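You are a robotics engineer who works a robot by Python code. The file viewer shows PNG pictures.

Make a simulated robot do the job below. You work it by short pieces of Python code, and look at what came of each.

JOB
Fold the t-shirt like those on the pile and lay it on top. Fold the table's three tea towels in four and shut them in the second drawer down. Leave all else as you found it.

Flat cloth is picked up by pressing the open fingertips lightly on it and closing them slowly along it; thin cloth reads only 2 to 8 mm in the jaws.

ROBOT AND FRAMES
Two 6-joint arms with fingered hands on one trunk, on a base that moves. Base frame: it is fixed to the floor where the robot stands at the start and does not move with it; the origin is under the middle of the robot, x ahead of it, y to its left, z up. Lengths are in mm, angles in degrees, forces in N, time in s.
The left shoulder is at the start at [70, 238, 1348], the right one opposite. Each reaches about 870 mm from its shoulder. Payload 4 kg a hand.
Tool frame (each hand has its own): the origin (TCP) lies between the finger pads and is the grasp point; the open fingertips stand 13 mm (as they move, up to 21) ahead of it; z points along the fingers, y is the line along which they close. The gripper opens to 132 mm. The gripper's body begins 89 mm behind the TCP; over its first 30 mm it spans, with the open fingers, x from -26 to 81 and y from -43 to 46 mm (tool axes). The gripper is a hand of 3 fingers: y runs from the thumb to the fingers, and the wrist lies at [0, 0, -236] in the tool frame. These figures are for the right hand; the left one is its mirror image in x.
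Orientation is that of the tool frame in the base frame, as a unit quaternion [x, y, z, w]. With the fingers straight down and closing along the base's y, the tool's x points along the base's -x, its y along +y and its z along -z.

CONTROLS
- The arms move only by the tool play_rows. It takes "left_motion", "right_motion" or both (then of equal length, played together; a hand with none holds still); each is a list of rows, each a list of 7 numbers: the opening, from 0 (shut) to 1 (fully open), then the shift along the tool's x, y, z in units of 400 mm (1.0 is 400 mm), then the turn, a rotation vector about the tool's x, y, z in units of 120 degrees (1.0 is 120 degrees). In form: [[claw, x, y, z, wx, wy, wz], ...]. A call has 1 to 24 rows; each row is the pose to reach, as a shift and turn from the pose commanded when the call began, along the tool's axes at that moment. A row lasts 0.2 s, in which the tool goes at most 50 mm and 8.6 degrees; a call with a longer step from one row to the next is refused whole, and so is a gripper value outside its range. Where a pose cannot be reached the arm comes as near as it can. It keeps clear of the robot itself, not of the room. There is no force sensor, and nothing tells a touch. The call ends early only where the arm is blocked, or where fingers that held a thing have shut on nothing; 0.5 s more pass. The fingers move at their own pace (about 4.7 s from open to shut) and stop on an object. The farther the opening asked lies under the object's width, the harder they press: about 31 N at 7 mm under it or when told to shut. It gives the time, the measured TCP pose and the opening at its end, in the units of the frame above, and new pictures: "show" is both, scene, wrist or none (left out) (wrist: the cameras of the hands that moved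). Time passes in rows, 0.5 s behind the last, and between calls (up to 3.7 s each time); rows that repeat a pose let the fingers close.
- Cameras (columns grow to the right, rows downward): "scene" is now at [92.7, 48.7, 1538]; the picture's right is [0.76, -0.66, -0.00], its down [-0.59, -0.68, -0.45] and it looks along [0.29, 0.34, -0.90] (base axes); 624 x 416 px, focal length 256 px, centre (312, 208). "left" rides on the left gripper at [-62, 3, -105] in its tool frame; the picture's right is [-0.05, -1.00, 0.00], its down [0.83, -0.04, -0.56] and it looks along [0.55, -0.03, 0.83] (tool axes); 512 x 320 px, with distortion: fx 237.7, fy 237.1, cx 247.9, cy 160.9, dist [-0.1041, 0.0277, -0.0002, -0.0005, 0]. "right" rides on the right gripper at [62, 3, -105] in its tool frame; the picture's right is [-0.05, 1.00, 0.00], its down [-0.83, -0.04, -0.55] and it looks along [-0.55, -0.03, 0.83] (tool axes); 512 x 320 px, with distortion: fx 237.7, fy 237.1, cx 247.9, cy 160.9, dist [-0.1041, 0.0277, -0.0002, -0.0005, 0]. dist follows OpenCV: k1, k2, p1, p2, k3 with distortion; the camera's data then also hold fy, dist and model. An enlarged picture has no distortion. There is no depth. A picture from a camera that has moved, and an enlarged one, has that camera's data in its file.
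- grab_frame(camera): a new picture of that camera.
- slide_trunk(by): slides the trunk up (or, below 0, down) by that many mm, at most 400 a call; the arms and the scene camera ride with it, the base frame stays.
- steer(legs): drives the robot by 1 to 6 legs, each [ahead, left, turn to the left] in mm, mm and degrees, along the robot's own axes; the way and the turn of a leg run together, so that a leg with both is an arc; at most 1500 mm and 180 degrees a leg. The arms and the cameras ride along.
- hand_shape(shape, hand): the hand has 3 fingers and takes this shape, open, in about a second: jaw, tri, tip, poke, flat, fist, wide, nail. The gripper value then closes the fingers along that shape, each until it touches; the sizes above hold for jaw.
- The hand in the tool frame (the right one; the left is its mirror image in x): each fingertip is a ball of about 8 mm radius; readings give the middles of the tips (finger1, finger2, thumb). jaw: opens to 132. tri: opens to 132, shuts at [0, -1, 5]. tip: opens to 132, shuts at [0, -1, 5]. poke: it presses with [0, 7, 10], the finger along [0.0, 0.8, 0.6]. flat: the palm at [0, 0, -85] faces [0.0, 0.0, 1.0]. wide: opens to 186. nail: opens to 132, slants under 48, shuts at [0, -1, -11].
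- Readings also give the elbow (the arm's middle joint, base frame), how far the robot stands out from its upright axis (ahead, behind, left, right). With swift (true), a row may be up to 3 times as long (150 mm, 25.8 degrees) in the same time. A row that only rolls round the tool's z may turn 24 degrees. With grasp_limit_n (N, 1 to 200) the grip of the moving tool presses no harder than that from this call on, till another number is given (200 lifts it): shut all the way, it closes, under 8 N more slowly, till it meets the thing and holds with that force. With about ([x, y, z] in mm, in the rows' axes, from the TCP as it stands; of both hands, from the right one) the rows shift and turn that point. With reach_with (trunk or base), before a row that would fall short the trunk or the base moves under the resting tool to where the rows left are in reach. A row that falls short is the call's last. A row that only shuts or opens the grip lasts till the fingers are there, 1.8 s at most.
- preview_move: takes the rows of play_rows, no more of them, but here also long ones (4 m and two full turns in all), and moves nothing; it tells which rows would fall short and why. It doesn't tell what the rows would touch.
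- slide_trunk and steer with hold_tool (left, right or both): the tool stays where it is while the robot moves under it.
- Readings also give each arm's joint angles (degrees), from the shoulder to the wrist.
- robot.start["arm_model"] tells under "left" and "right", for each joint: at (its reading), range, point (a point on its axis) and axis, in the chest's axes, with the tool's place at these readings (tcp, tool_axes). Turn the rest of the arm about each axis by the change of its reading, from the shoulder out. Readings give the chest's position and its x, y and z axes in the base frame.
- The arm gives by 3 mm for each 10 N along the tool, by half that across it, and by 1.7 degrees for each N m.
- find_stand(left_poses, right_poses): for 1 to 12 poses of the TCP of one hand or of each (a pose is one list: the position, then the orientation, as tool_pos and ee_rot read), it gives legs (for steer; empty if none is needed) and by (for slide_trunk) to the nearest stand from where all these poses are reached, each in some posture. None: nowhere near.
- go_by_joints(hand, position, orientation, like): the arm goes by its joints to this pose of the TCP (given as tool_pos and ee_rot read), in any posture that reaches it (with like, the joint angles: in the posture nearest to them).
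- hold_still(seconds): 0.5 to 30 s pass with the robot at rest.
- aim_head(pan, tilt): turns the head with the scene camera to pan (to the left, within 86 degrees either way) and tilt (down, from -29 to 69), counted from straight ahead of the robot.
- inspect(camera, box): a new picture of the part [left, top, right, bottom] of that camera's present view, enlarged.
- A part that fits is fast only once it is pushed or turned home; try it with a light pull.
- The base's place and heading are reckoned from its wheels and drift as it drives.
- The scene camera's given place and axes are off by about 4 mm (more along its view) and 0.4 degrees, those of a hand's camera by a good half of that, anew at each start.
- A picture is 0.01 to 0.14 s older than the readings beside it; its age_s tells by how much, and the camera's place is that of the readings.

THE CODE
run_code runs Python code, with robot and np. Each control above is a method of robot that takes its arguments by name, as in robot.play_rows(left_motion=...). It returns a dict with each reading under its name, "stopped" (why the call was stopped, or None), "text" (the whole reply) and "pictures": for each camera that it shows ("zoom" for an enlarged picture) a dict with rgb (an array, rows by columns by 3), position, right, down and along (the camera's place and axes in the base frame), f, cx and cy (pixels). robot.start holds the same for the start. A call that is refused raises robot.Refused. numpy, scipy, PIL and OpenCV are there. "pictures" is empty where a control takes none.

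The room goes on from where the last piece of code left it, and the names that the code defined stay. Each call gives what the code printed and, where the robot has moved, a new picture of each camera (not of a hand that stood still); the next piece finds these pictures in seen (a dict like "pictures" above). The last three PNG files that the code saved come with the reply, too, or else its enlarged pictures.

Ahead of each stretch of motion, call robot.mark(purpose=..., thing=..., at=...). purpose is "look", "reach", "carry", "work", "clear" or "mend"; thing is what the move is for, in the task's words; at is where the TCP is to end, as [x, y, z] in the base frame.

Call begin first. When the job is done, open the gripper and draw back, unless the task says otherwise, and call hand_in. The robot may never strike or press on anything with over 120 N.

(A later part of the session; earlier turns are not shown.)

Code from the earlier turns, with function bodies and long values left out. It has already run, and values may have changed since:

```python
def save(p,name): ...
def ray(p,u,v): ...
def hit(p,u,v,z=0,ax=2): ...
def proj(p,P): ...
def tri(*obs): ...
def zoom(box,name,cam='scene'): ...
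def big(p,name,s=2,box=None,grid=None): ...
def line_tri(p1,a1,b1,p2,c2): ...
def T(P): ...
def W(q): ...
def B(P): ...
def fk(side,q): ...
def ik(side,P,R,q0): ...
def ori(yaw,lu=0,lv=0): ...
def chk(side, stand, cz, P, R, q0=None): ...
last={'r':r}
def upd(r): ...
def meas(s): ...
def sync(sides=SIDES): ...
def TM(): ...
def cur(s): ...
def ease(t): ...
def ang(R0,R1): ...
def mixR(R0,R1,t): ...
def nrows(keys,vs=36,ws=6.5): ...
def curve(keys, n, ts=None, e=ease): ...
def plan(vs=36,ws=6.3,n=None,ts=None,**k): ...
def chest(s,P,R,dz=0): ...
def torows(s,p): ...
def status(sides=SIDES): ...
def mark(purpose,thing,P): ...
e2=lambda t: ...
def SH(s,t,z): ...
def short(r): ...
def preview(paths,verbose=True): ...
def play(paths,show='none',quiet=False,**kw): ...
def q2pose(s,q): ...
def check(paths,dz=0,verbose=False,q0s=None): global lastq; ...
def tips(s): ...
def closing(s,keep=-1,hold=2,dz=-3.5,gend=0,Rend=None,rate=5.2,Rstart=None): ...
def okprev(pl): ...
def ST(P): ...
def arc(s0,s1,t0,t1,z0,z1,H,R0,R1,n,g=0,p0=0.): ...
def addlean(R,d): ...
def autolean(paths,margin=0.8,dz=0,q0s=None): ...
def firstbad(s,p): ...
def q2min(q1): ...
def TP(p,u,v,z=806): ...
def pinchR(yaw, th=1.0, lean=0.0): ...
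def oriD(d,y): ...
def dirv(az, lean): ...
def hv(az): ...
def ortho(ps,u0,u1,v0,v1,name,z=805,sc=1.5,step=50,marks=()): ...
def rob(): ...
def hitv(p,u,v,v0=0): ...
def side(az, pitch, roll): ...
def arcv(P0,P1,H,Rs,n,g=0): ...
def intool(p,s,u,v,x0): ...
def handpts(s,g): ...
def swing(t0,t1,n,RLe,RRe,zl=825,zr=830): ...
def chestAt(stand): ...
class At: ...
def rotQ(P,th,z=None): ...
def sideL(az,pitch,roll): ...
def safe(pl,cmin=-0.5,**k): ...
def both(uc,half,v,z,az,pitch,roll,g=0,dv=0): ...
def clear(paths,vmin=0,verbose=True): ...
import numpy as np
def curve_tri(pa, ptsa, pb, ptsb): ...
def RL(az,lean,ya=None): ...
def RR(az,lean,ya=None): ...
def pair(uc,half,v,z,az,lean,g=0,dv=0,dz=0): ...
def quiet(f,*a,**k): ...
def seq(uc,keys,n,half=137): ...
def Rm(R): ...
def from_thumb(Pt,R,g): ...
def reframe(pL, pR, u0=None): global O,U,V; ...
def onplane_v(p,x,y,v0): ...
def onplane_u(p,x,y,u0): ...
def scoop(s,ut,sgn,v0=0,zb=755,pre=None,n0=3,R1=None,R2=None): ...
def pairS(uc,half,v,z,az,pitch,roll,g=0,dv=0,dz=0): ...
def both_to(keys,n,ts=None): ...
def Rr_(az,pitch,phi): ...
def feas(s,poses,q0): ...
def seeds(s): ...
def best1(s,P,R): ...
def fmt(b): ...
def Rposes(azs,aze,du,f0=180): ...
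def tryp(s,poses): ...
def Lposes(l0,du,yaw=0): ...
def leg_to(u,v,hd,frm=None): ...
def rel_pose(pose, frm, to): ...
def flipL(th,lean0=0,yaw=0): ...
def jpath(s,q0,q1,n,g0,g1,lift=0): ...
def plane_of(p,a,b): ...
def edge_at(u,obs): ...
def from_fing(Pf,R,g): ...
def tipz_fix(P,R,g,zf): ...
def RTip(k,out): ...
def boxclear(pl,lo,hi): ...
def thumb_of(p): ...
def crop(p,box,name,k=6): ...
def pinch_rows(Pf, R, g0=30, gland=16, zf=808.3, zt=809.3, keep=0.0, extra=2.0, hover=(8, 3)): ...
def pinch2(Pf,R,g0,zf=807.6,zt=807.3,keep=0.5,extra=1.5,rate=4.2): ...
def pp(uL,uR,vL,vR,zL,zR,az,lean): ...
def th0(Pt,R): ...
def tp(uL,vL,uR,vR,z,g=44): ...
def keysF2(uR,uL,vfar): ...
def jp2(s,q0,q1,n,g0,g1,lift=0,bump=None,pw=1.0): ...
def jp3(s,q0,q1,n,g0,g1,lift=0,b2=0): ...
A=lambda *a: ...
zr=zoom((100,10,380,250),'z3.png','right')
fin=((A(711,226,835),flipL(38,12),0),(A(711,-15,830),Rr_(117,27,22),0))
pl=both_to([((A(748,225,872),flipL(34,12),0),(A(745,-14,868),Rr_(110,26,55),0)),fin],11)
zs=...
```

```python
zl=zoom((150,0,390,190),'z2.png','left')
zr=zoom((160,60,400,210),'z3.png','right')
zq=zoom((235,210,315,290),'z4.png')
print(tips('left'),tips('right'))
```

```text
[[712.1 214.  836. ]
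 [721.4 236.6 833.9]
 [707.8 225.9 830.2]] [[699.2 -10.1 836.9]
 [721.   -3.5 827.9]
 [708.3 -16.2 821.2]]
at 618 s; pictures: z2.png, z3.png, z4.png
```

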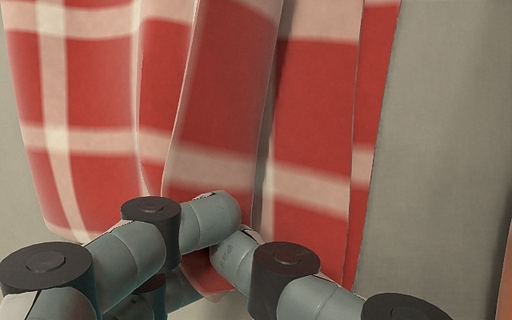

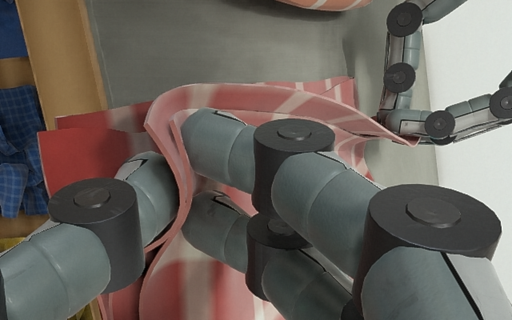

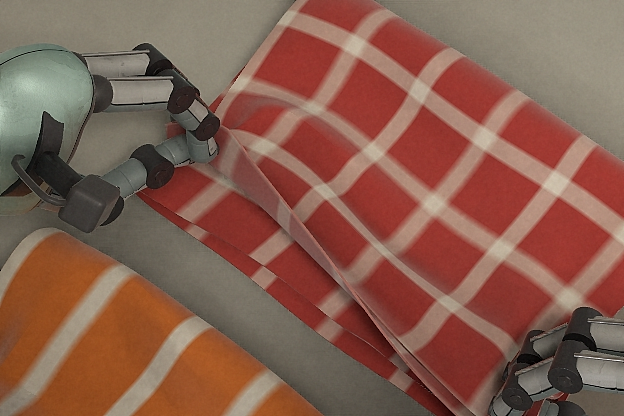

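```python
cL=cur('left');cR=cur('right')
Pf0=cL[0]+cL[1]@A(0,8,5); print(Pf0)
L=[from_fing(Pf0+A(-4,0,0),flipL(37,12),5),from_fing(Pf0+A(-9,0,0),flipL(35,12),10),from_fing(Pf0+A(-15,0,0.5),flipL(33,12),15),from_fing(Pf0+A(-22,0,2),flipL(30,12),19),from_fing(Pf0+A(-29,0,5),flipL(27,12),22)]
L+=curve([L[-1],from_fing(Pf0+A(-42,-3,22),flipL(24,12),26),from_fing(Pf0+A(-50,-15,75),flipL(20,12),34)],5)
tR=thumb_of(cR)
Rr=[from_thumb(tR+A(0,0,0),cR[1],5),from_thumb(tR+A(0,0,0),cR[1],10),from_thumb(tR+A(0,-1,-1),cR[1],15),from_thumb(tR+A(1,-3,-2),cR[1],20),from_thumb(tR+A(3,-9,-3),cR[1],25)]
Rr+=curve([Rr[-1],from_thumb(tR+A(14,-34,-4),cR[1],32),from_thumb(tR+A(35,-70,12),cR[1],40)],5)
pl={'left':L,'right':Rr}
print(safe(pl),boxclear(pl,(448,-15,802),(648,272,832)))
print([np.round(thumb_of(p)) for p in L])
```

```text
[720.3 225.  836.1]
left n 10 err 0.0@5 body 23.5@0 step 19 3.0 min [  -4.   14.  105.   40. -106.  -38.] max [ -0.  18. 121.  45. -77. -21.]
right n 10 err 0.0@2 body 5.4@2 step 17 0.0 min [-23.  -4. 107.  60. -81. -67.] max [-20.  14. 112.  75. -76. -62.]
clear {'left': (10.2, 2, 2), 'right': (17.2, 2, 2)}
True {'left': -7.0, 'right': 45.2}
[array([698., 225., 824.]), array([689., 225., 821.]), array([678., 225., 820.]), array([667., 225., 821.]), array([656., 225., 824.]), array([646., 224., 833.]), array([636., 221., 847.]), array([628., 217., 864.]), array([624., 213., 882.]), array([622., 210., 895.])]
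at 618 s; pictures: scene
```

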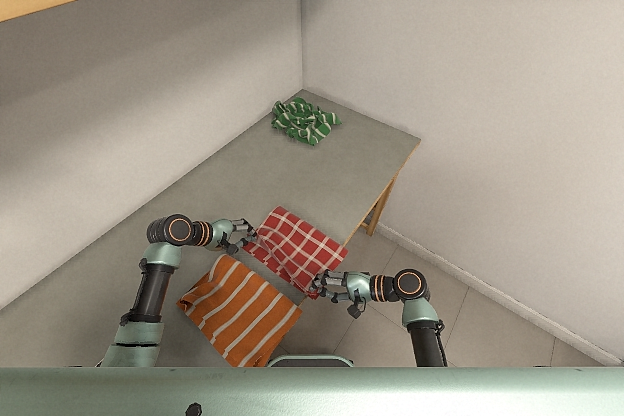

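```python
L=[from_fing(Pf0+A(-3,0,0),flipL(35,12),5),from_fing(Pf0+A(-7,0,0),flipL(32,12),10),from_fing(Pf0+A(-13,0,0.5),flipL(29,12),14),from_fing(Pf0+A(-20,0,2),flipL(26,12),14),from_fing(Pf0+A(-26,0,7),flipL(24,12),14)]
L+=curve([L[-1],from_fing(Pf0+A(-35,-3,26),flipL(22,12),18),from_fing(Pf0+A(-42,-15,75),flipL(20,12),30)],5)
pl={'left':L,'right':Rr}
bc=boxclear(pl,(448,-15,802),(648,272,832));print(bc)
if safe(pl) and bc['left']>0:
    mark('clear','red tea towel',Rr[-1][0])
    r=play(pl,show='wrist')
    zs=zoom((215,190,365,320),'z1.png')
```

```text
{'left': 0.4, 'right': 45.2}
left n 10 err 0.0@5 body 21.6@3 step 18 3.0 min [  -3.   12.  105.   36. -107.  -37.] max [  2.  15. 120.  43. -80. -22.]
right n 10 err 0.0@2 body 5.4@2 step 17 0.0 min [-23.  -4. 107.  60. -81. -67.] max [-20.  14. 112.  75. -76. -62.]
clear {'left': (12.6, 2, 2), 'right': (17.2, 2, 2)}
left at [654.2 211.1 907.7] off [-0.8  0.1 -0.1] ang 0.3 gap 29.2 tips [[-12.5, 22.9, 6.2], [12.4, 23.2, 4.8], [0.2, -23.8, 3.7]] q [1.1, 15.0, 0.0, 120.2, 38.5, -106.8, -22.1]
right at [748.6 -75.2 858.8] off [-0.2 -1.2  0.3] ang 0.2 gap 40.0 tips [[12.2, 28.3, 4.9], [-11.9, 28.0, 4.7], [0.4, -28.7, 4.2]] q [-22.8, 14.3, 0.0, 112.1, 75.7, -75.8, -62.2]
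t 620.4 chest z 1300.2
at 620 s; pictures: scene, right, left, z1.png
```

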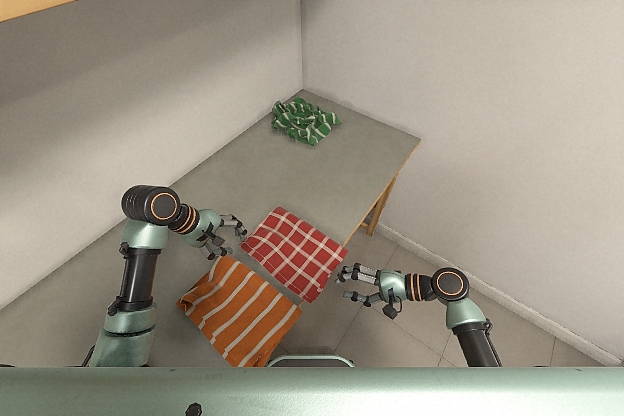

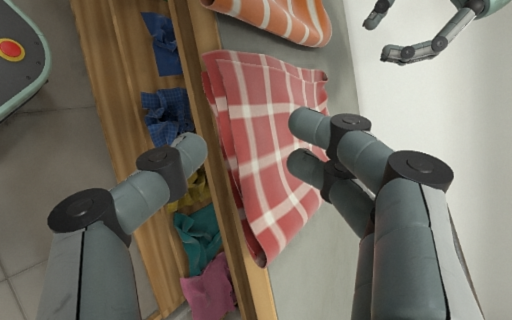

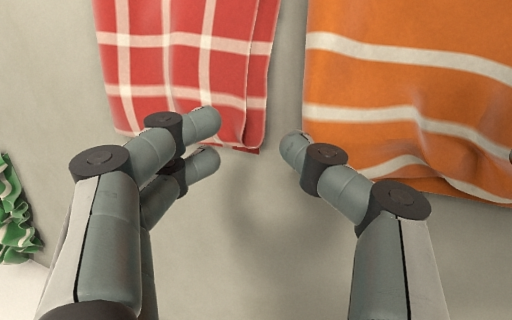

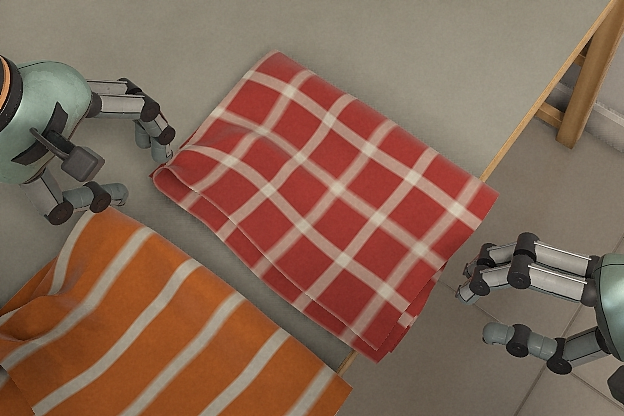

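```python
zg1=zoom((260,88,352,152),'z1.png')
ortho(zs,640,920,-60,290,'o1.png',z=812,sc=2.2,step=20)
```

```text
at 620 s; pictures: z1.png, o1.png
```

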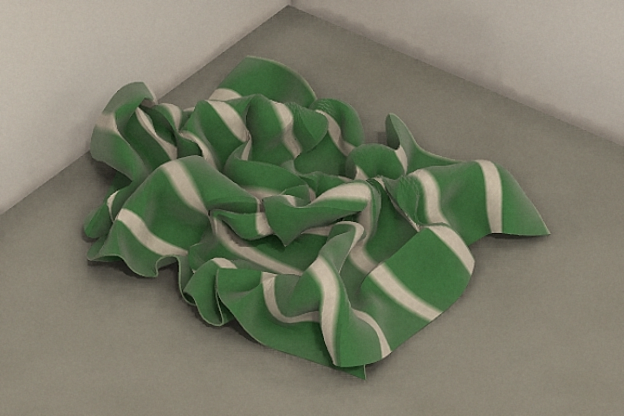

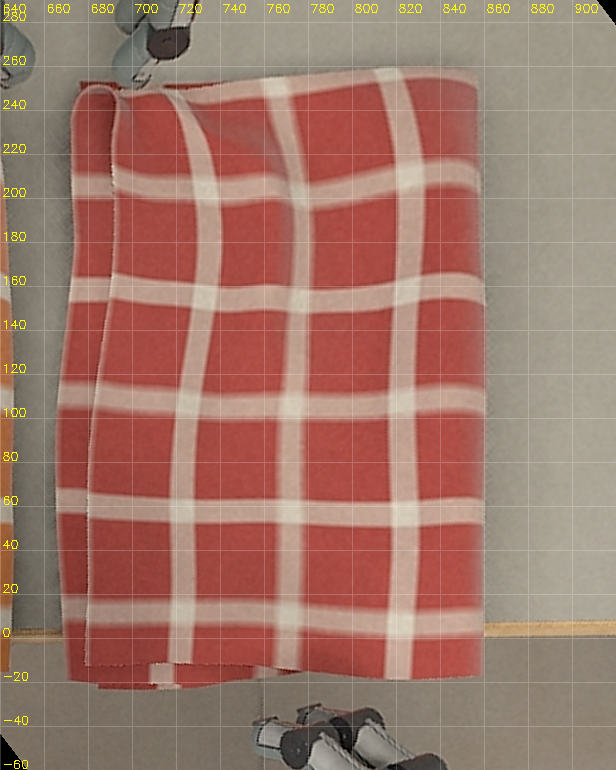

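```python
print('corners',TP(zg1,365,378,804),TP(zg1,549,235,806))
def armpts(s,q):
    p,R,ex=fk(s,q); return ex
for st_ in [(1050,-215,-20),(1080,-225,-15),(1110,-235,-10),(1020,-210,-25)]:
    for cz_ in (1300,1380,1430):
        with At(st_+(cz_,)):
            o=[tryp('left',[(A(1190,335,820),RL(az,le),30)]) for az,le in ((58,54),(45,45),(30,25))]+[tryp('right',[(A(1340,325,820),RR(az,le),30)]) for az,le in ((75,54),(90,45),(60,15))]
        print(st_,cz_,np.round(o))
```

```text
corners [1163.6  338.7  804. ] [1345.4  323.8  806. ]
(1050, -215, -20) 1300 [-99. -10.  -8.   3.  -5.   0.]
(1050, -215, -20) 1380 [-10.  -6.  -5.   4.  -2.   3.]
(1050, -215, -20) 1430 [-7. -4. -4.  5. -1.  3.]
(1080, -225, -15) 1300 [-99. -10.  -9.   4.  -5.   1.]
(1080, -225, -15) 1380 [-10.  -6.  -6.   5.  -2.   3.]
(1080, -225, -15) 1430 [-7. -4. -4.  6. -0.  6.]
(1110, -235, -10) 1300 [-99. -10. -10.   5.  -5.   2.]
(1110, -235, -10) 1380 [-9. -6. -7.  6. -2.  3.]
(1110, -235, -10) 1430 [-7. -4. -3.  6.  0.  6.]
(1020, -210, -25) 1300 [-99.  -9.  -7.   2.  -6.   0.]
(1020, -210, -25) 1380 [-9. -5. -4.  4. -3.  4.]
(1020, -210, -25) 1430 [ -7.  -3.  -2.   5.  -1. -99.]
at 620 s; pictures: none, as the robot has not moved
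```

```python
for st_ in [(1080,-225,-15),(1040,-225,-15),(1000,-215,-25),(970,-215,-30),(1000,-215,-30)]:
    for cz_ in (1380,1430):
        with At(st_+(cz_,)):
            o=[tryp('left',[(A(1180,340,820),RL(az,le),30)]) for az,le in ((58,54),(40,54),(25,45),(25,60),(0,25),(0,10))]+[tryp('right',[(A(1335,328,820),RR(az,le),30)]) for az,le in ((75,54),(65,40),(60,15))]
        print(st_,cz_,np.round(o))
```

```text
(1080, -225, -15) 1380 [-8. -1.  2.  6.  2. -2.  4.  5.  3.]
(1080, -225, -15) 1430 [-6.  1.  3.  6.  5.  2.  5.  5.  5.]
(1040, -225, -15) 1380 [-12.  -5.  -2.   2.   0.  -2.   9.  10.   7.]
(1040, -225, -15) 1430 [ -9.  -3.  -1.   3. -99. -99.   9.  10.   9.]
(1000, -215, -25) 1380 [-9. -2.  2.  5.  3. -0.  5.  6.  5.]
(1000, -215, -25) 1430 [ -7.  -0.   3.   6.   5.   4.   8.   4. -99.]
(970, -215, -30) 1380 [ -8.  -1.   3.   6.   5.   2.   6.   8. -99.]
(970, -215, -30) 1430 [ -6.   1.   4.   7.   7.   5. -99. -99. -99.]
(1000, -215, -30) 1380 [ -6.   2.   7.  10.   6.   3.   2.   4. -99.]
(1000, -215, -30) 1430 [ -3.   3.   7.  10.   8.   5. -99. -99. -99.]
at 620 s; pictures: none, as the robot has not moved
```

```python
def hh(pl):
    m=1e9
    for a,b in zip(pl['left'],pl['right']):
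        ha=handpts('left',a[2]);hb=handpts('right',b[2])
        Xa=a[0]+ha[:,:3]@a[1].T;Xb=b[0]+hb[:,:3]@b[1].T
        m=min(m,(np.linalg.norm(Xa[:,None]-Xb[None],axis=2)-ha[:,3][:,None]-hb[:,3][None]).min())
    return round(float(m),1)
SG=(1085,-230,-15)
with At(SG+(1430,)):
    gL=(A(1120,265,900),RL(35,48),44); gR=(A(1335,245,900),RR(76,48),44)
    bL=best1('left',*gL[:2]);bR=best1('right',*gR[:2]);print(fmt(bL),fmt(bR),np.round(bL[1]),np.round(bR[1]))
print(hh({'left':[gL],'right':[gR]}),clear({'left':[gL],'right':[gR]}))
mark('reach','green tea towel, near corners',(1335,328,820))
r=upd(robot.slide_trunk(by=130)); sync(); print(r['stopped']); status()
qRc=np.array(last['r']['right_joint angles']);qLc=np.array(last['r']['left_joint angles'])
n=12
pl={'left':jp3('left',qLc,bL[1],n,30,44),'right':jp3('right',qRc,bR[1],n,40,44)}
print(safe(pl),hh(pl),boxclear(pl,(448,-25,802),(865,272,845)))
```

```text
4(  -5)    3( -28) [-11.  -5.   0.  96.  32. -52.  -5.] [ -7.  -6.   0.  93.  24. -46. -28.]
clear {'left': (72.7, 0, 2), 'right': (19.6, 0, 'shelf/wall', 13)}
154.8 {'left': (72.7, 0, 2), 'right': (19.6, 0, 'shelf/wall', 13)}
None
left at [ 655.1  211.1 1036.9] off [0. 0. 0.] ang 0.0 gap 29.2 tips [[-12.5, 22.9, 6.2], [12.4, 23.2, 4.8], [0.2, -23.8, 3.7]] q [1.2, 14.8, 0.0, 120.0, 38.4, -106.8, -22.2]
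right at [749.  -74.5 987.9] off [0. 0. 0.] ang 0.0 gap 40.0 tips [[12.2, 28.3, 4.9], [-11.9, 28.0, 4.7], [0.4, -28.7, 4.2]] q [-22.7, 14.1, 0.0, 112.0, 75.6, -75.8, -62.2]
t 622.6 chest z 1429.6
left n 12 err 0.0@0 body 3.8@11 step 18 4.9 min [ -11.   -5.   96.   32. -103.  -21.] max [  0.  13. 118.  38. -52.  -5.]
right n 12 err 0.0@6 body 3.3@11 step 22 4.8 min [-22.  -6.  93.  24. -74. -60.] max [ -7.  13. 111.  72. -46. -28.]
clear {'left': (71.7, 11, 2), 'right': (64.3, 11, 2)}
True 154.8 {'left': 28.7, 'right': 29.5}
at 623 s; pictures: scene, right, left
```

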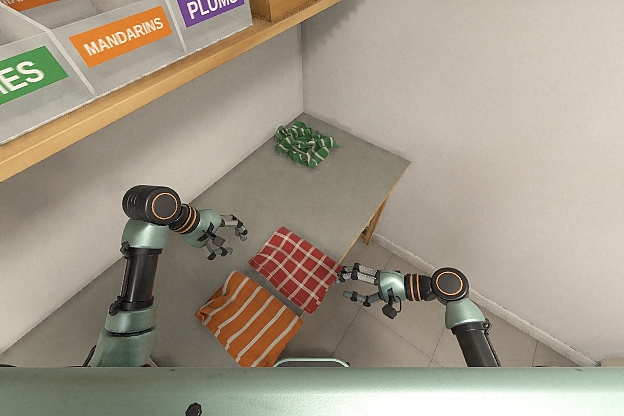

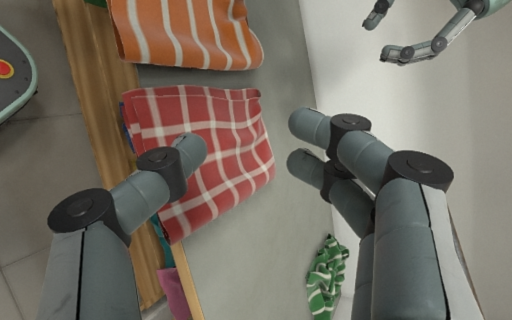

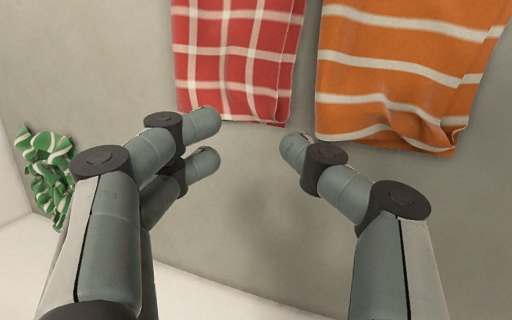

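```python
r=play(pl,quiet=True)
if not r['bad']:
    lg=[float(x) for x in leg_to(1070,-225,-15)]; print(lg)
    r=upd(robot.steer(legs=[lg])); sync(); print(r['stopped'],rob()); status()
```

```text
[346.1174950658122, -545.3202544671223, 37.949317441281835]
None (np.float64(1061.1948920651048), np.float64(-237.3278367718782), np.float64(-17.34931744128187))
left at [1115.3  256.9  899.2] off [0. 0. 0.] ang 0.0 gap 42.8 tips [[-12.4, 30.6, 4.8], [12.2, 29.0, 5.7], [-0.5, -31.2, 3.5]] q [-10.9, -5.6, 0.0, 97.0, 31.7, -52.6, -4.7]
right at [1332.   228.6  899.7] off [0. 0. 0.] ang 0.0 gap 43.2 tips [[12.1, 29.4, 5.0], [-11.7, 30.7, 4.7], [0.5, -29.6, 3.8]] q [-7.7, -5.8, 0.0, 94.0, 24.4, -46.3, -28.3]
t 629.6 chest z 1429.6
at 630 s; pictures: scene, right, left
```

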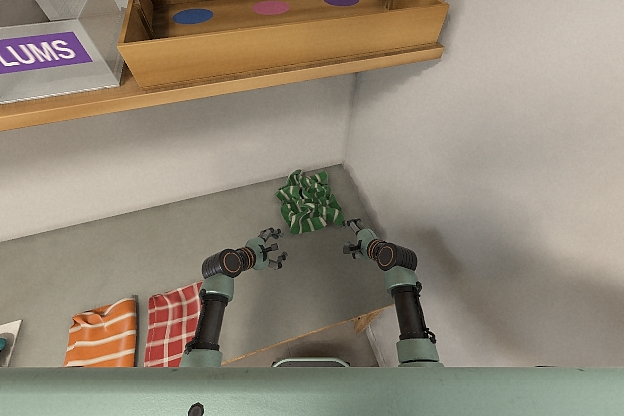

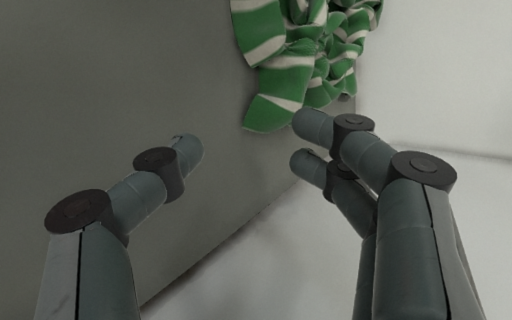

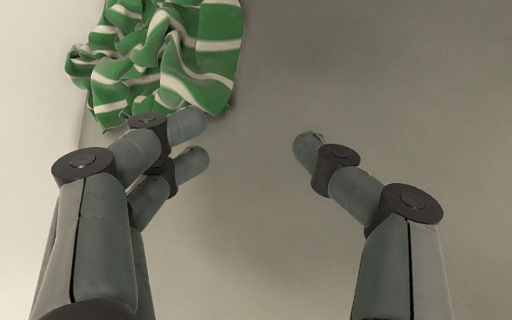

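```python
ps=seen['scene'];pl_=seen['left'];pr_=seen['right']
print('table edge',TP(ps,225,362,802),TP(ps,300,336,802),TP(ps,385,307,802),'back corner',TP(ps,343,163,802), 'wall line R cam',TP(pr_,140,308,802),TP(pr_,290,188,802))
zs=zoom((262,163,362,243),'z1.png')
zl=zoom((100,0,270,140),'z2.png','left')
zr=zoom((215,20,385,145),'z3.png','right')
```

```text
table edge [884.    6.8 802. ] [1100.6    8.1  802. ] [1374.6    8.4  802. ] back corner [1474.3  626.7  802. ] wall line R cam [1475.9  153.9  802. ] [1474.8  385.3  802. ]
at 630 s; pictures: z1.png, z2.png, z3.png
```

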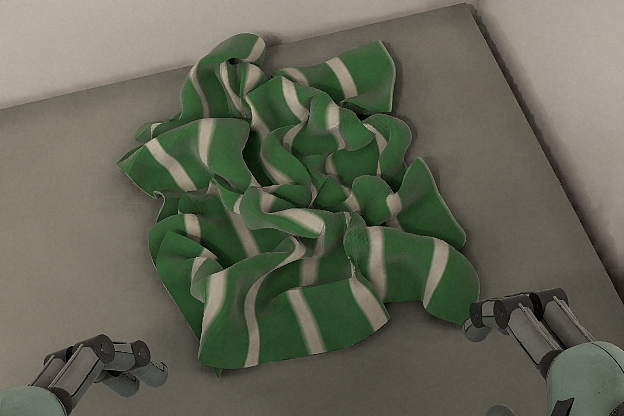

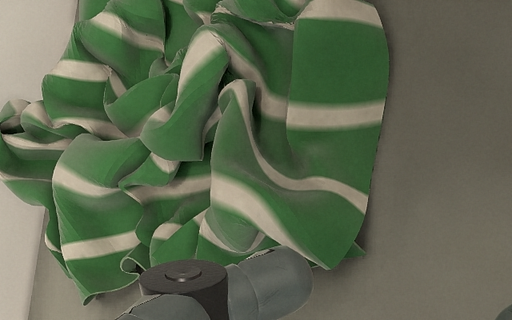

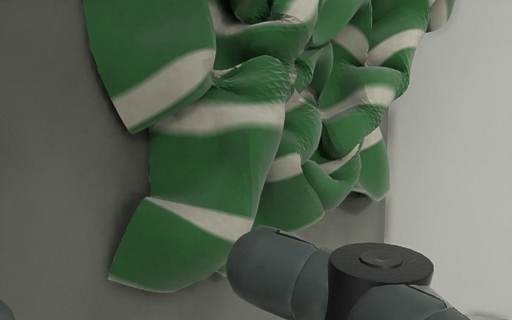

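```python
zs2=zoom((280,195,345,240),'z1.png')
zl2=zoom((160,75,245,135),'z2.png','left')
zr2=zoom((232,70,327,140),'z3.png','right')
```

```text
at 630 s; pictures: z1.png, z2.png, z3.png
```

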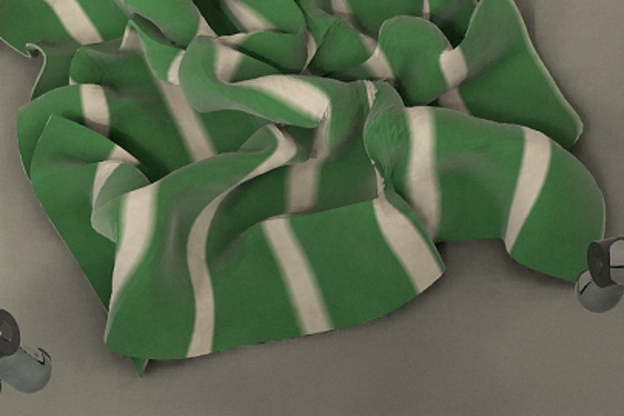

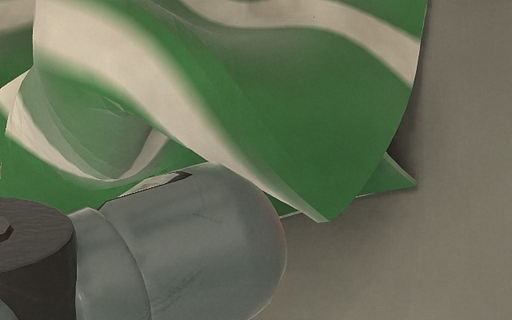

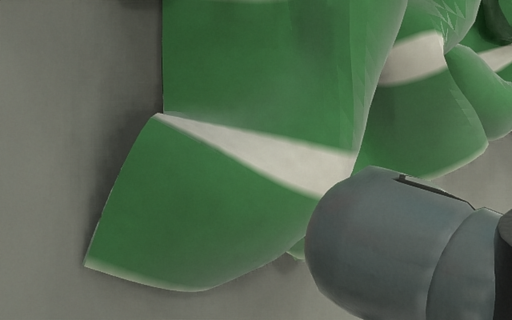

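```python
def t3(*o):
    a=tri(*o); return np.round(T(a[0]),1),np.round(a[1],1)
print('L tip',t3((zs2,141,379),(zl2,416,185)),TP(zl2,416,185,804),TP(zs2,141,379,804))
print('flap point',t3((zs2,107,347),(zl2,329,222)))
print('stripe5 at edge',t3((zs2,200,356),(zl2,419,65)))
print('stripe4 at edge',t3((zs2,318,331),(zl,383,112)))
print('stripe6 top',t3((zs2,140,192),(zl2,40,20)))
print('left edge on table',[TP(zs2,x,y,804) for x,y in [(108,313),(60,235),(20,150)]],[TP(zl2,x,y,804) for x,y in [(358,196),(283,217)]], 'near edge',TP(zl2,386,152,804),TP(zs2,149,360,804))
print('R tip',TP(zr2,84,264,804),TP(zr2,84,264,812),t3((zr2,84,264),(zg1,549,235)))
print('R stripe1 edge',t3((zs2,508,250),(zr2,157,115)))
print('R Z point',t3((zs2,445,270),(zr,131,134)))
print('R side edge',t3((zs2,603,195),(zr2,200,291)))
```

```text
L tip (array([1168.7,  326.1,  810.4]), array([2.3, 2.3])) [1171.2  327.5  804. ] [1168.8  332.1  804. ]
flap point (array([1159.6,  340.7,  816.7]), array([2.2, 2.2]))
stripe5 at edge (array([1193.6,  329.1,  809.7]), array([2.7, 2.7]))
stripe4 at edge (array([1241.2,  326.1,  809.4]), array([2.8, 2.8]))
stripe6 top (array([1187.1,  381.8,  855.6]), array([2.7, 2.7]))
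left edge on table [array([1163.8,  365.1,  804. ]), array([1154.2,  406.8,  804. ]), array([1148.2,  452.9,  804. ])] [array([1169.6,  341.1,  804. ]), array([1166. ,  359.5,  804. ])] near edge [1178.5  335.4  804. ] [1174.   339.4  804. ]
R tip [1357.9  312.2  804. ] [1354.7  305.1  812. ] (array([1367.3,  334. ,  784.3]), array([3.4, 3.4]))
R stripe1 edge (array([1330.1,  348.1,  799.9]), array([1.2, 1.2]))
R Z point (array([1302.7,  349.6,  794.5]), array([0.5, 0.5]))
R side edge (array([1381.8,  365.5,  791.5]), array([3.1, 3.1]))
at 630 s; pictures: none, as the robot has not moved
```

```python
here=tuple(float(x) for x in rob())
for st_,cz_ in [(here,1430),(here,1380),(here,1330),((1075,-195,here[2]),1430)]:
    with At(st_+(cz_,)):
        o=[tryp('right',[(A(1354,326,815),oriD(dirv(180,le),hv(95)),34)]) for le in (0,8,12)]
        o2=[tryp('left',[from_thumb((1160,385,808),RL(az,le),20),from_thumb((1070,370,808),RL(az,le),20)]) for az,le in ((25,45),(10,35),(0,25))]
        o3=[tryp('left',[(A(1085,335,815),oriD(dirv(0,le),hv(70)),40)]) for le in (0,8,12)]
    print(np.round(st_),cz_,np.round(o),np.round(o2),np.round(o3))
```

```text
[1061. -237.  -17.] 1430 [-99 -99 -99] [  1. -99. -99.] [5. 6. 8.]
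[1061. -237.  -17.] 1380 [-99 -99 -99] [  9.   9. -99.] [2. 5. 6.]
[1061. -237.  -17.] 1330 [  5.  -3. -99.] [ 8. 11. 11.] [1. 4. 5.]
[1075. -195.  -17.] 1430 [-99 -99 -99] [  8.  11. -99.] [-0.  3.  5.]
at 630 s; pictures: none, as the robot has not moved
```

```python
for st_,cz_ in [(here,1340),(here,1310),(here,1280),(here,1250)]:
    with At(st_+(cz_,)):
        o=[tryp('right',[(A(1354,326,815),oriD(dirv(180,le),hv(95)),34),(A(1345,320,860),oriD(dirv(180,le),hv(95)),0)]) for le in (0,4,8)]
        o2=[tryp('left',[from_thumb((1160,385,808),RL(az,le),20),from_thumb((1070,370,808),RL(az,le),20)]) for az,le in ((25,45),(10,35),(0,25))]
        o3=[tryp('left',[(A(1085,335,815),oriD(dirv(0,le),hv(70)),40)]) for le in (0,8,12)]
    print(np.round(st_),cz_,np.round(o),np.round(o2),np.round(o3))
zr3=zoom((225,30,335,140),'z3.png','right')
```

```text
[1061. -237.  -17.] 1340 [ -3. -99. -99.] [ 8. 11. 10.] [1. 4. 5.]
[1061. -237.  -17.] 1310 [2. 4. 6.] [ 8. 11. 11.] [0. 3. 5.]
[1061. -237.  -17.] 1280 [2. 4. 6.] [ 8. 10. 10.] [-0.  3.  5.]
[1061. -237.  -17.] 1250 [2. 4. 6.] [ 7. 10. 10.] [-0.  3.  5.]
at 630 s; pictures: z3.png
```

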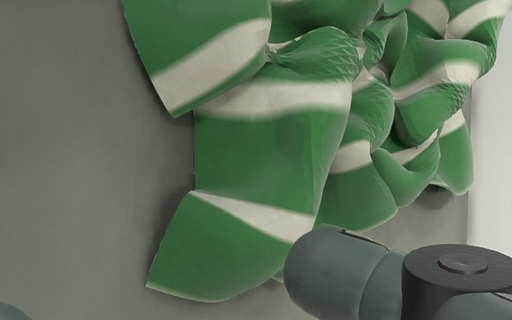

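```python
with At(here+(1310,)):
    print(feas('left',[cur('left')],last['r']['left_joint angles'])[0],feas('right',[cur('right')],last['r']['right_joint angles'])[0])
r=upd(robot.slide_trunk(by=-120,hold_tool='both')); sync(); print(r['stopped']); status()
RgR=oriD(dirv(180,5),hv(95)); RdL=RL(25,42)
keys=[(from_thumb((1125,330,868),RL(30,45),40),(A(1345,285,888),mixR(cur('right')[1],RgR,0.55),40)),(from_thumb((1150,380,842),RdL,34),(A(1352,322,856),RgR,36))]
pl=both_to(keys,9)
print(safe(pl),hh(pl))
```

```text
0.8851653882721138 0.36368839463144376
None
left at [1114.7  256.9  900.5] off [0. 0. 0.] ang 0.0 gap 42.8 tips [[-12.4, 30.6, 4.8], [12.2, 29.0, 5.7], [-0.5, -31.2, 3.5]] q [-10.4, -8.8, 0.0, 118.0, 23.6, -72.1, 5.7]
right at [1331.5  228.1  900.9] off [0. 0. 0.] ang 0.0 gap 43.2 tips [[12.1, 29.4, 5.0], [-11.7, 30.7, 4.7], [0.5, -29.6, 3.8]] q [-7.2, -8.8, 0.0, 114.9, 16.8, -66.6, -20.0]
t 631.9 chest z 1311.9
left n 9 err 0.0@6 body 2.3@0 step 21 1.5 min [ -8.  -7.  76.  25. -73.   2.] max [ 21.  -1. 116.  30. -69.   9.]
right n 9 err 0.0@1 body -1.5@4 step 14 6.6 min [ -3. -11.  47.  -3. -96. -19.] max [ 45.  -9. 113.  14. -71. -14.]
clear {'left': (32.2, 8, 2), 'right': (19.9, 4, 'shelf/wall', 13)}
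False 128.3
at 632 s; pictures: scene
```

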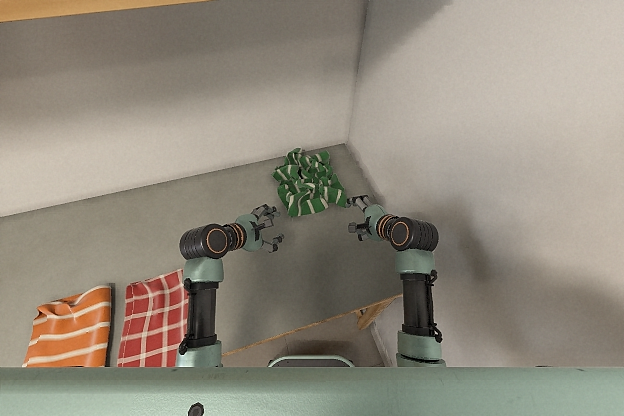

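```python
keys=[(from_thumb((1125,330,868),RL(30,45),40),(A(1360,280,888),mixR(cur('right')[1],RgR,0.5),40)),(from_thumb((1150,380,842),RdL,34),(A(1354,322,856),RgR,36))]
pl=both_to(keys,9)
if safe(pl):
    r=play(pl,show='wrist')
    zl=zoom((130,50,390,215),'z2.png','left')
    zr=zoom((130,50,390,215),'z3.png','right')
```

```text
left n 9 err 0.0@6 body 2.3@0 step 21 1.5 min [ -8.  -7.  76.  25. -73.   2.] max [ 21.  -1. 116.  30. -69.   9.]
right n 9 err 0.0@1 body 1.1@0 step 15 6.6 min [ -3. -11.  47.  -3. -95. -19.] max [ 45.  -7. 113.  15. -71. -15.]
clear {'left': (32.2, 8, 2), 'right': (3.8, 3, 'shelf/wall', 13)}
left at [1149.2  402.7  854.6] off [ 0.2 -0.  -0.6] ang 0.2 gap 34.4 tips [[-12.6, 24.9, 5.3], [12.2, 25.1, 4.8], [0.2, -26.8, 3.9]] q [20.5, -2.0, 0.0, 76.7, 29.8, -68.9, 2.3]
right at [1354.   322.7  855.5] off [-0.   0.7 -0.5] ang 0.2 gap 36.4 tips [[12.1, 26.6, 5.1], [-11.5, 26.2, 6.2], [0.3, -26.8, 3.7]] q [44.0, -10.8, 0.0, 48.6, -2.7, -93.7, -14.9]
t 634.1 chest z 1311.9
at 634 s; pictures: scene, right, left, z2.png, z3.png
```

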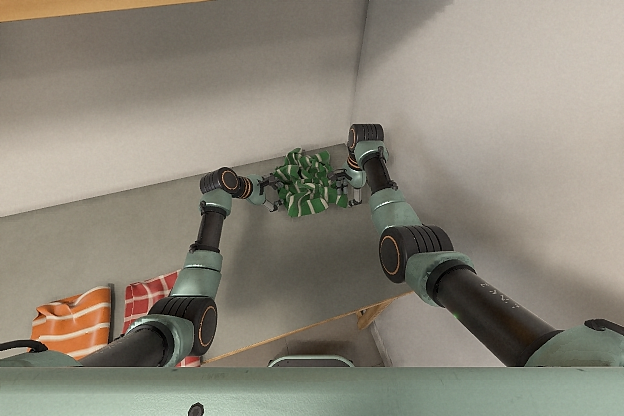

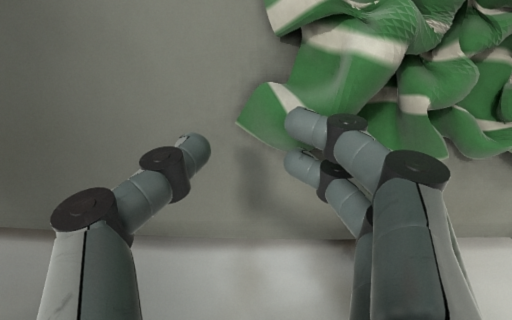

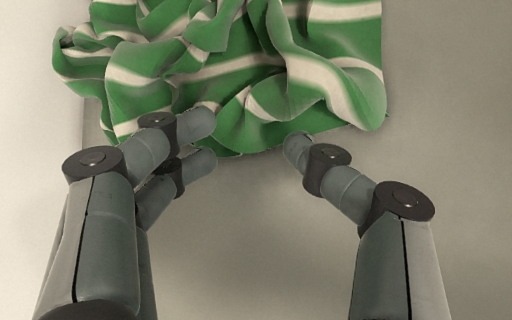

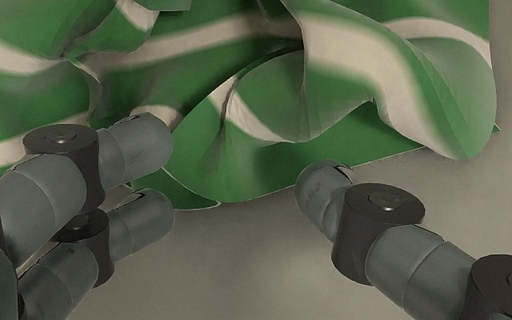

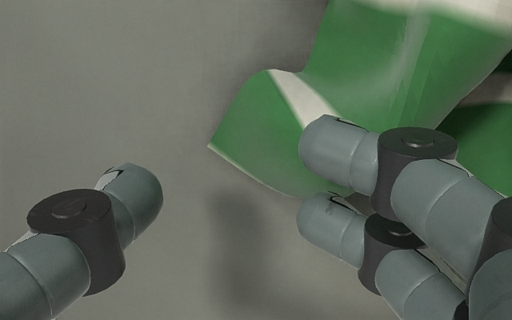

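```python
print('L tip',t3((zl2,416,185),(zl,500,130)),TP(zl,500,130,804))
print('L edge',[TP(zl,x,y,804) for x,y in [(420,148),(350,168),(290,186),(222,203)]])
print('L strip inner',[TP(zl,x,y,804) for x,y in [(375,103),(330,132),(290,145)]])
print('stripe7 low',t3((zl2,105,182),(zl,292,142)))
print('R tip',t3((zr2,84,264),(zr,208,146)),TP(zr,208,146,804))
print('R stripe1 edge',t3((zr2,157,115),(zr,268,70)))
print('R edge', [ (z,TP(zr,290,196,z)) for z in (805,815,825,835)], [ (z,TP(zr2,190,291,z)) for z in (805,815,825,835)])
print('R near edge',[ (z,TP(zr,240,85,z)) for z in (805,815,825)])
```

```text
L tip (array([1171. ,  327.4,  804.1]), array([0.1, 0.1])) [1171.   327.4  804. ]
L edge [array([1167.4,  351.6,  804. ]), array([1162.2,  375.4,  804. ]), array([1157.1,  398. ,  804. ]), array([1151.9,  426.5,  804. ])]
L strip inner [array([1185.2,  365.9,  804. ]), array([1176.4,  382.2,  804. ]), array([1173. ,  397.6,  804. ])]
stripe7 low (array([1169.6,  392.5,  822.4]), array([0.1, 0.1]))
R tip (array([1359. ,  313.9,  802.2]), array([0.4, 0.4])) [1358.7  313.9  804. ]
R stripe1 edge (array([1328. ,  334.2,  813.4]), array([0.1, 0.1]))
R edge [(805, array([1378.7,  347.8,  805. ])), (815, array([1373.9,  346.1,  815. ])), (825, array([1369. ,  344.4,  825. ])), (835, array([1364.2,  342.7,  835. ]))] [(805, array([1376.7,  346.3,  805. ])), (815, array([1371.6,  335.5,  815. ])), (825, array([1366.6,  324.7,  825. ])), (835, array([1361.6,  313.9,  835. ]))]
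R near edge [(805, array([1334.9,  325.3,  805. ])), (815, array([1332.8,  325. ,  815. ])), (825, array([1330.7,  324.7,  825. ]))]
at 634 s; pictures: none, as the robot has not moved
```

```python
RgR=oriD(dirv(180,4),hv(88))
pin=pinch2((1348,361),RgR,36,zf=808.8,zt=808.8,keep=0.42,extra=1.5,rate=4.0)
Rr=curve([cur('right'),pin[0]],4)+pin[1:]
L=curve([cur('left'),from_thumb((1158,373,820),RdL,34),from_thumb((1169,372,813),RdL,34)],6)+[from_thumb((1169.5,372,808),RdL,34)]
L+=curve([L[-1],from_thumb((1076,362,807.5),RdL,34)],len(Rr)-7)
pl={'left':L,'right':Rr}
print(len(L),len(Rr),safe(pl,cmin=-5.5),hh(pl),np.round(thumb_of(pin[2])),np.round(pin[-1][0]))
```

```text
left n 17 err 0.0@11 body 5.1@5 step 12 0.0 min [ 13.  -4.  70.  29. -68.  -1.] max [ 21.   7.  80.  41. -63.   2.]
right n 17 err 0.0@4 body 5.7@0 step 11 2.1 min [ 45. -11.  32.  -4. -92. -13.] max [ 49. -11.  46.  -3. -81.  -6.]
clear {'left': (-2.3, 16, 2), 'right': (-3.5, 16, 1)}
17 17 True 99.2 [1346.  308.  809.] [1347.  332.  812.]
at 634 s; pictures: scene
```

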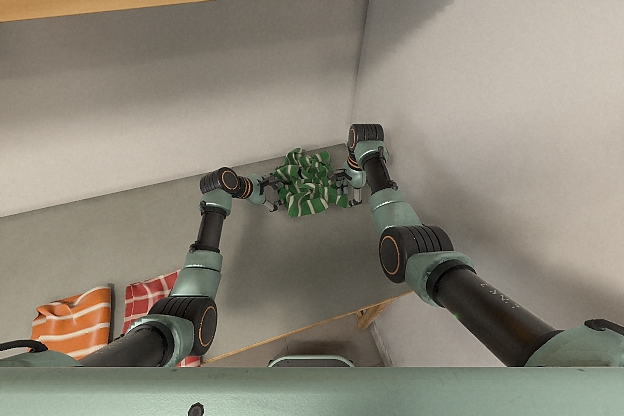

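```python
r=play({s:p[:6] for s,p in pl.items()},show='wrist')
zl=zoom((130,50,390,215),'z2.png','left')
zr=zoom((130,50,390,215),'z3.png','right')
print(tips('left'),tips('right'))
```

```text
left at [1167.8  394.4  825.2] off [-0.2 -0.3 -1. ] ang 0.2 gap 34.0 tips [[-12.6, 24.9, 5.3], [12.2, 25.1, 4.8], [0.2, -26.8, 3.9]] q [20.4, -4.5, 0.0, 71.2, 28.3, -63.6, 0.0]
right at [1347.2  337.4  815.3] off [-0.3  2.5  2. ] ang 0.3 gap 36.8 tips [[12.1, 26.6, 5.1], [-11.6, 24.4, 4.9], [0.3, -26.8, 3.7]] q [49.2, -11.2, 0.0, 31.5, -3.4, -80.3, -6.3]
t 635.7 chest z 1312.0
[[1182.4  415.1  838. ]
 [1162.5  422.2  825.1]
 [1168.5  371.   811.5]] [[1335.7  364.5  811.7]
 [1359.3  361.5  810.2]
 [1345.7  310.7  811. ]]
at 636 s; pictures: scene, right, left, z2.png, z3.png
```

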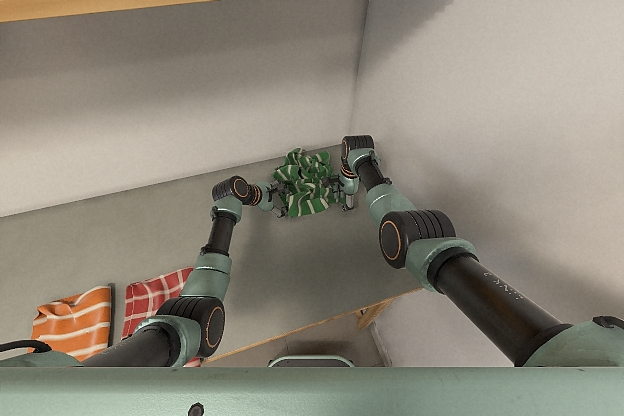

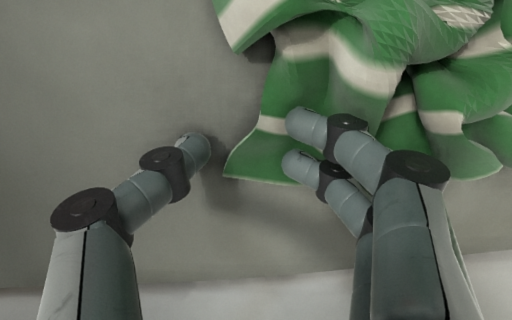

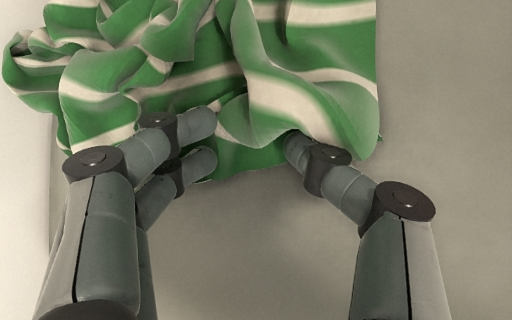

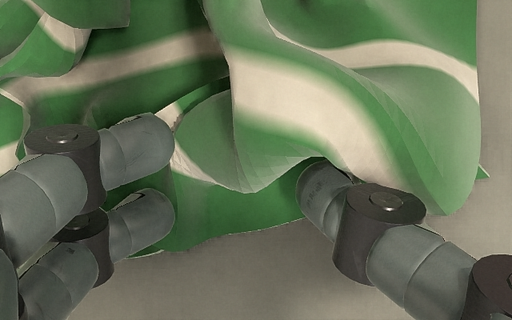

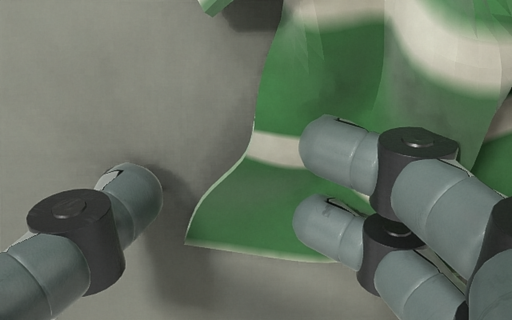

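```python
mark('work','green tea towel, near corners',pl['left'][-1][0])
r=play({s:p[6:] for s,p in pl.items()},show='wrist',grasp_limit_n=14)
zl=zoom((130,30,430,220),'z2.png','left')
zr=zoom((130,50,390,215),'z3.png','right')
zs=zoom((235,140,375,235),'z1.png')
print(tips('left'),tips('right'))
```

```text
left at [1079.   385.7  824.5] off [3.9 0.9 3.8] ang 0.7 gap 33.6 tips [[-12.6, 24.9, 5.3], [12.2, 25.1, 4.8], [0.2, -26.8, 3.9]] q [13.5, 6.9, 0.0, 79.9, 40.7, -66.3, -1.2]
right at [1348.   334.4  813.6] off [0.7 2.4 1.5] ang 0.3 gap 10.0 tips [[12.0, 9.1, 3.1], [-11.9, 11.2, 2.9], [-0.2, -5.5, 0.5]] q [48.3, -11.2, 0.0, 32.8, -3.5, -80.8, -6.4]
t 638.2 chest z 1312.0
[[1093.4  406.4  837.4]
 [1073.6  413.5  824.3]
 [1079.9  362.3  810.9]] [[1336.2  344.   811.5]
 [1360.1  345.3  810.2]
 [1348.   328.9  813. ]]
at 638 s; pictures: scene, right, left, z2.png, z3.png, z1.png
```

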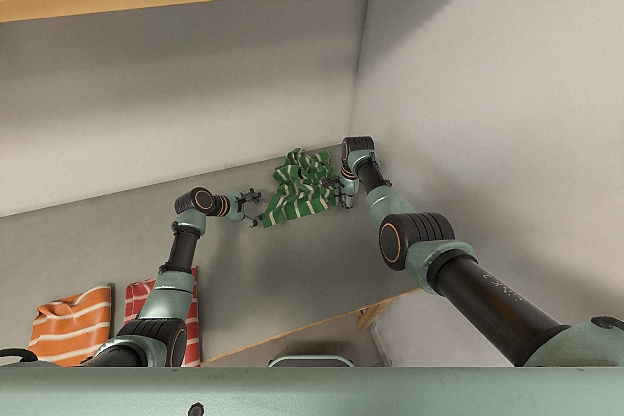

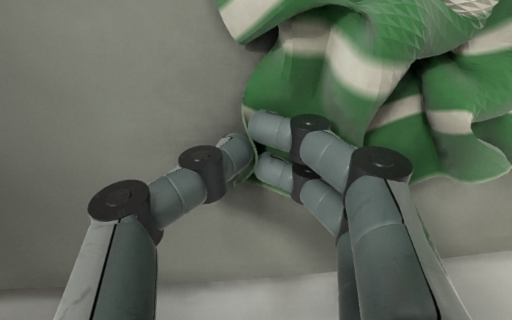

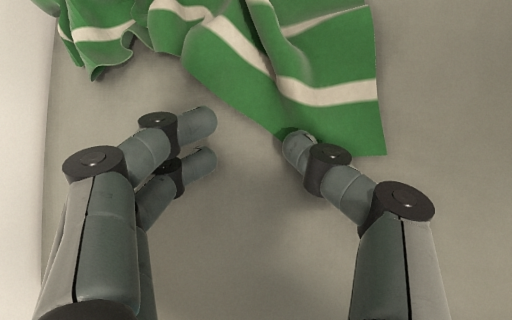

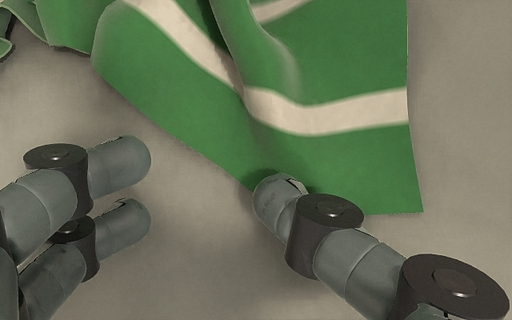

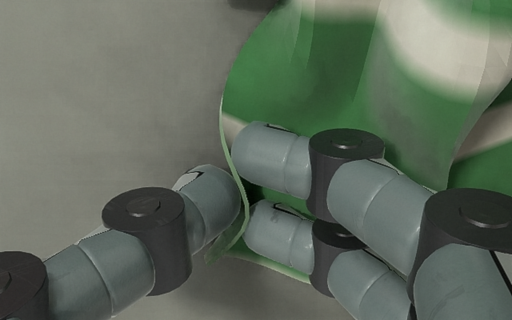

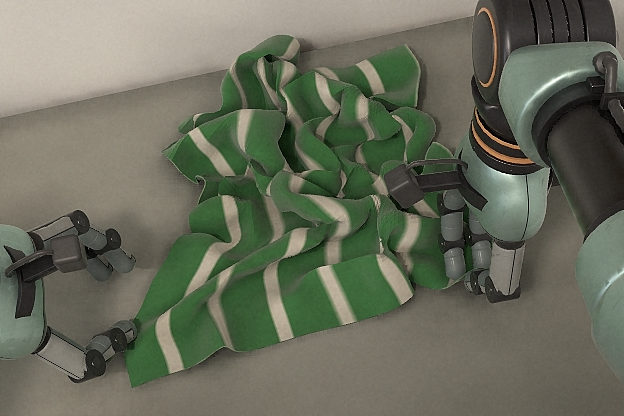

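```python
print('tip',TP(zl,423,212,804),TP(zs,132,388,804))
print('stripe7 at edge',t3((zl,408,104),(zs,176,371)),[TP(zl,408,104,z) for z in (804,812,820)],[TP(zs,176,371,z) for z in (804,812,820)])
print('left edge',[TP(zl,x,y,804) for x,y in [(370,214),(250,190),(170,135),(100,85)]])
print('near edge',[TP(zl,x,y,808) for x,y in [(416,165),(408,122),(407,5)]])
print('ridge',t3((zl,250,100),(zs,163,316)))
zl4=zoom((300,0,420,170),'z2.png','left')
```

```text
tip [1074.8  317.9  804. ] [1073.8  322.5  804. ]
stripe7 at edge (array([1107.3,  321.9,  812.2]), array([0.2, 0.2])) [array([1109.9,  320.5,  804. ]), array([1107.2,  321.8,  812. ]), array([1104.4,  323. ,  820. ])] [array([1107.5,  327.1,  804. ]), array([1107.4,  322.1,  812. ]), array([1107.3,  317.1,  820. ])]
left edge [array([1074.8,  333.1,  804. ]), array([1085.4,  373.1,  804. ]), array([1110.2,  405.9,  804. ]), array([1137.4,  440.6,  804. ])]
near edge [array([1089. ,  319.8,  808. ]), array([1102.8,  321.4,  808. ]), array([1140.8,  320. ,  808. ])]
ridge (array([1109.7,  366.4,  823.1]), array([2.1, 2.1]))
at 638 s; pictures: z2.png
```

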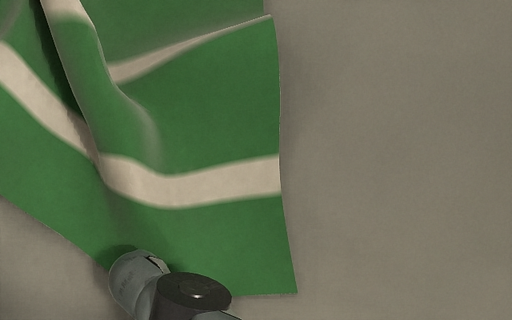

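```python
for le in (6,9,12):
    RgL=oriD(dirv(0,le),hv(88))
    pin=pinch2((1104,361),RgL,36,zf=809.3,zt=808.8,keep=0.45,extra=1.5,rate=4.0)
    c=cur('left')
    L=curve([c,from_thumb((1080,352,826),mixR(c[1],RgL,0.2),34),(A(1098,345,842),mixR(c[1],RgL,0.75),36),pin[0]],8)+pin[1:]
    pl={'left':L}
    ok=safe(pl,cmin=-5.5); print(le,ok)
    if ok: break
```

```text
left n 21 err 0.0@10 body -0.3@19 step 11 5.7 min [ 14. -11.  72.  -5. -95.   2.] max [ 25.   6.  85.  36. -70.  19.]
clear {'left': (-3.4, 20, 0)}
6 True
at 638 s; pictures: scene
```

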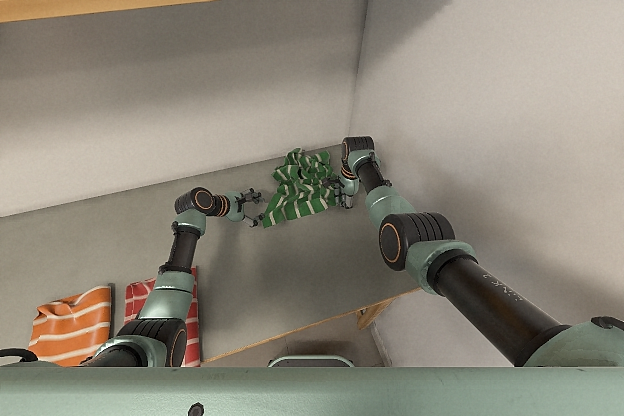

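```python
RgL=oriD(dirv(0,9),hv(88))
pin=pinch2((1104,361),RgL,36,zf=810,zt=808.8,keep=0.45,extra=1.5,rate=4.0)
c=cur('left')
L=curve([c,from_thumb((1080,352,826),mixR(c[1],RgL,0.2),34),(A(1098,345,842),mixR(c[1],RgL,0.75),36),pin[0]],7)+pin[1:]
pl={'left':L}
if safe(pl,cmin=-5.5):
    mark('reach','green tea towel, left corner',L[-1][0])
    r=play({'left':L[:9]},show='wrist')
    zl=zoom((130,50,390,215),'z2.png','left')
    print(tips('left'))
```

```text
left n 20 err 0.0@17 body 0.5@18 step 12 6.1 min [ 14. -10.  74.  -1. -94.   3.] max [ 23.   6.  85.  36. -71.  19.]
clear {'left': (-3.4, 17, 0)}
left at [1102.9  334.4  816. ] off [ 0.5 -0.5  2.1] ang 0.3 gap 35.6 tips [[-12.1, 26.2, 5.1], [11.3, 25.7, 5.5], [0.4, -27.1, 3.7]] q [22.9, -10.2, 0.0, 75.4, -1.8, -93.2, 18.4]
t 640.3 chest z 1312.1
[[1116.5  360.2  814. ]
 [1093.4  360.7  810. ]
 [1102.1  307.5  811.1]]
at 640 s; pictures: scene, left, z2.png
```

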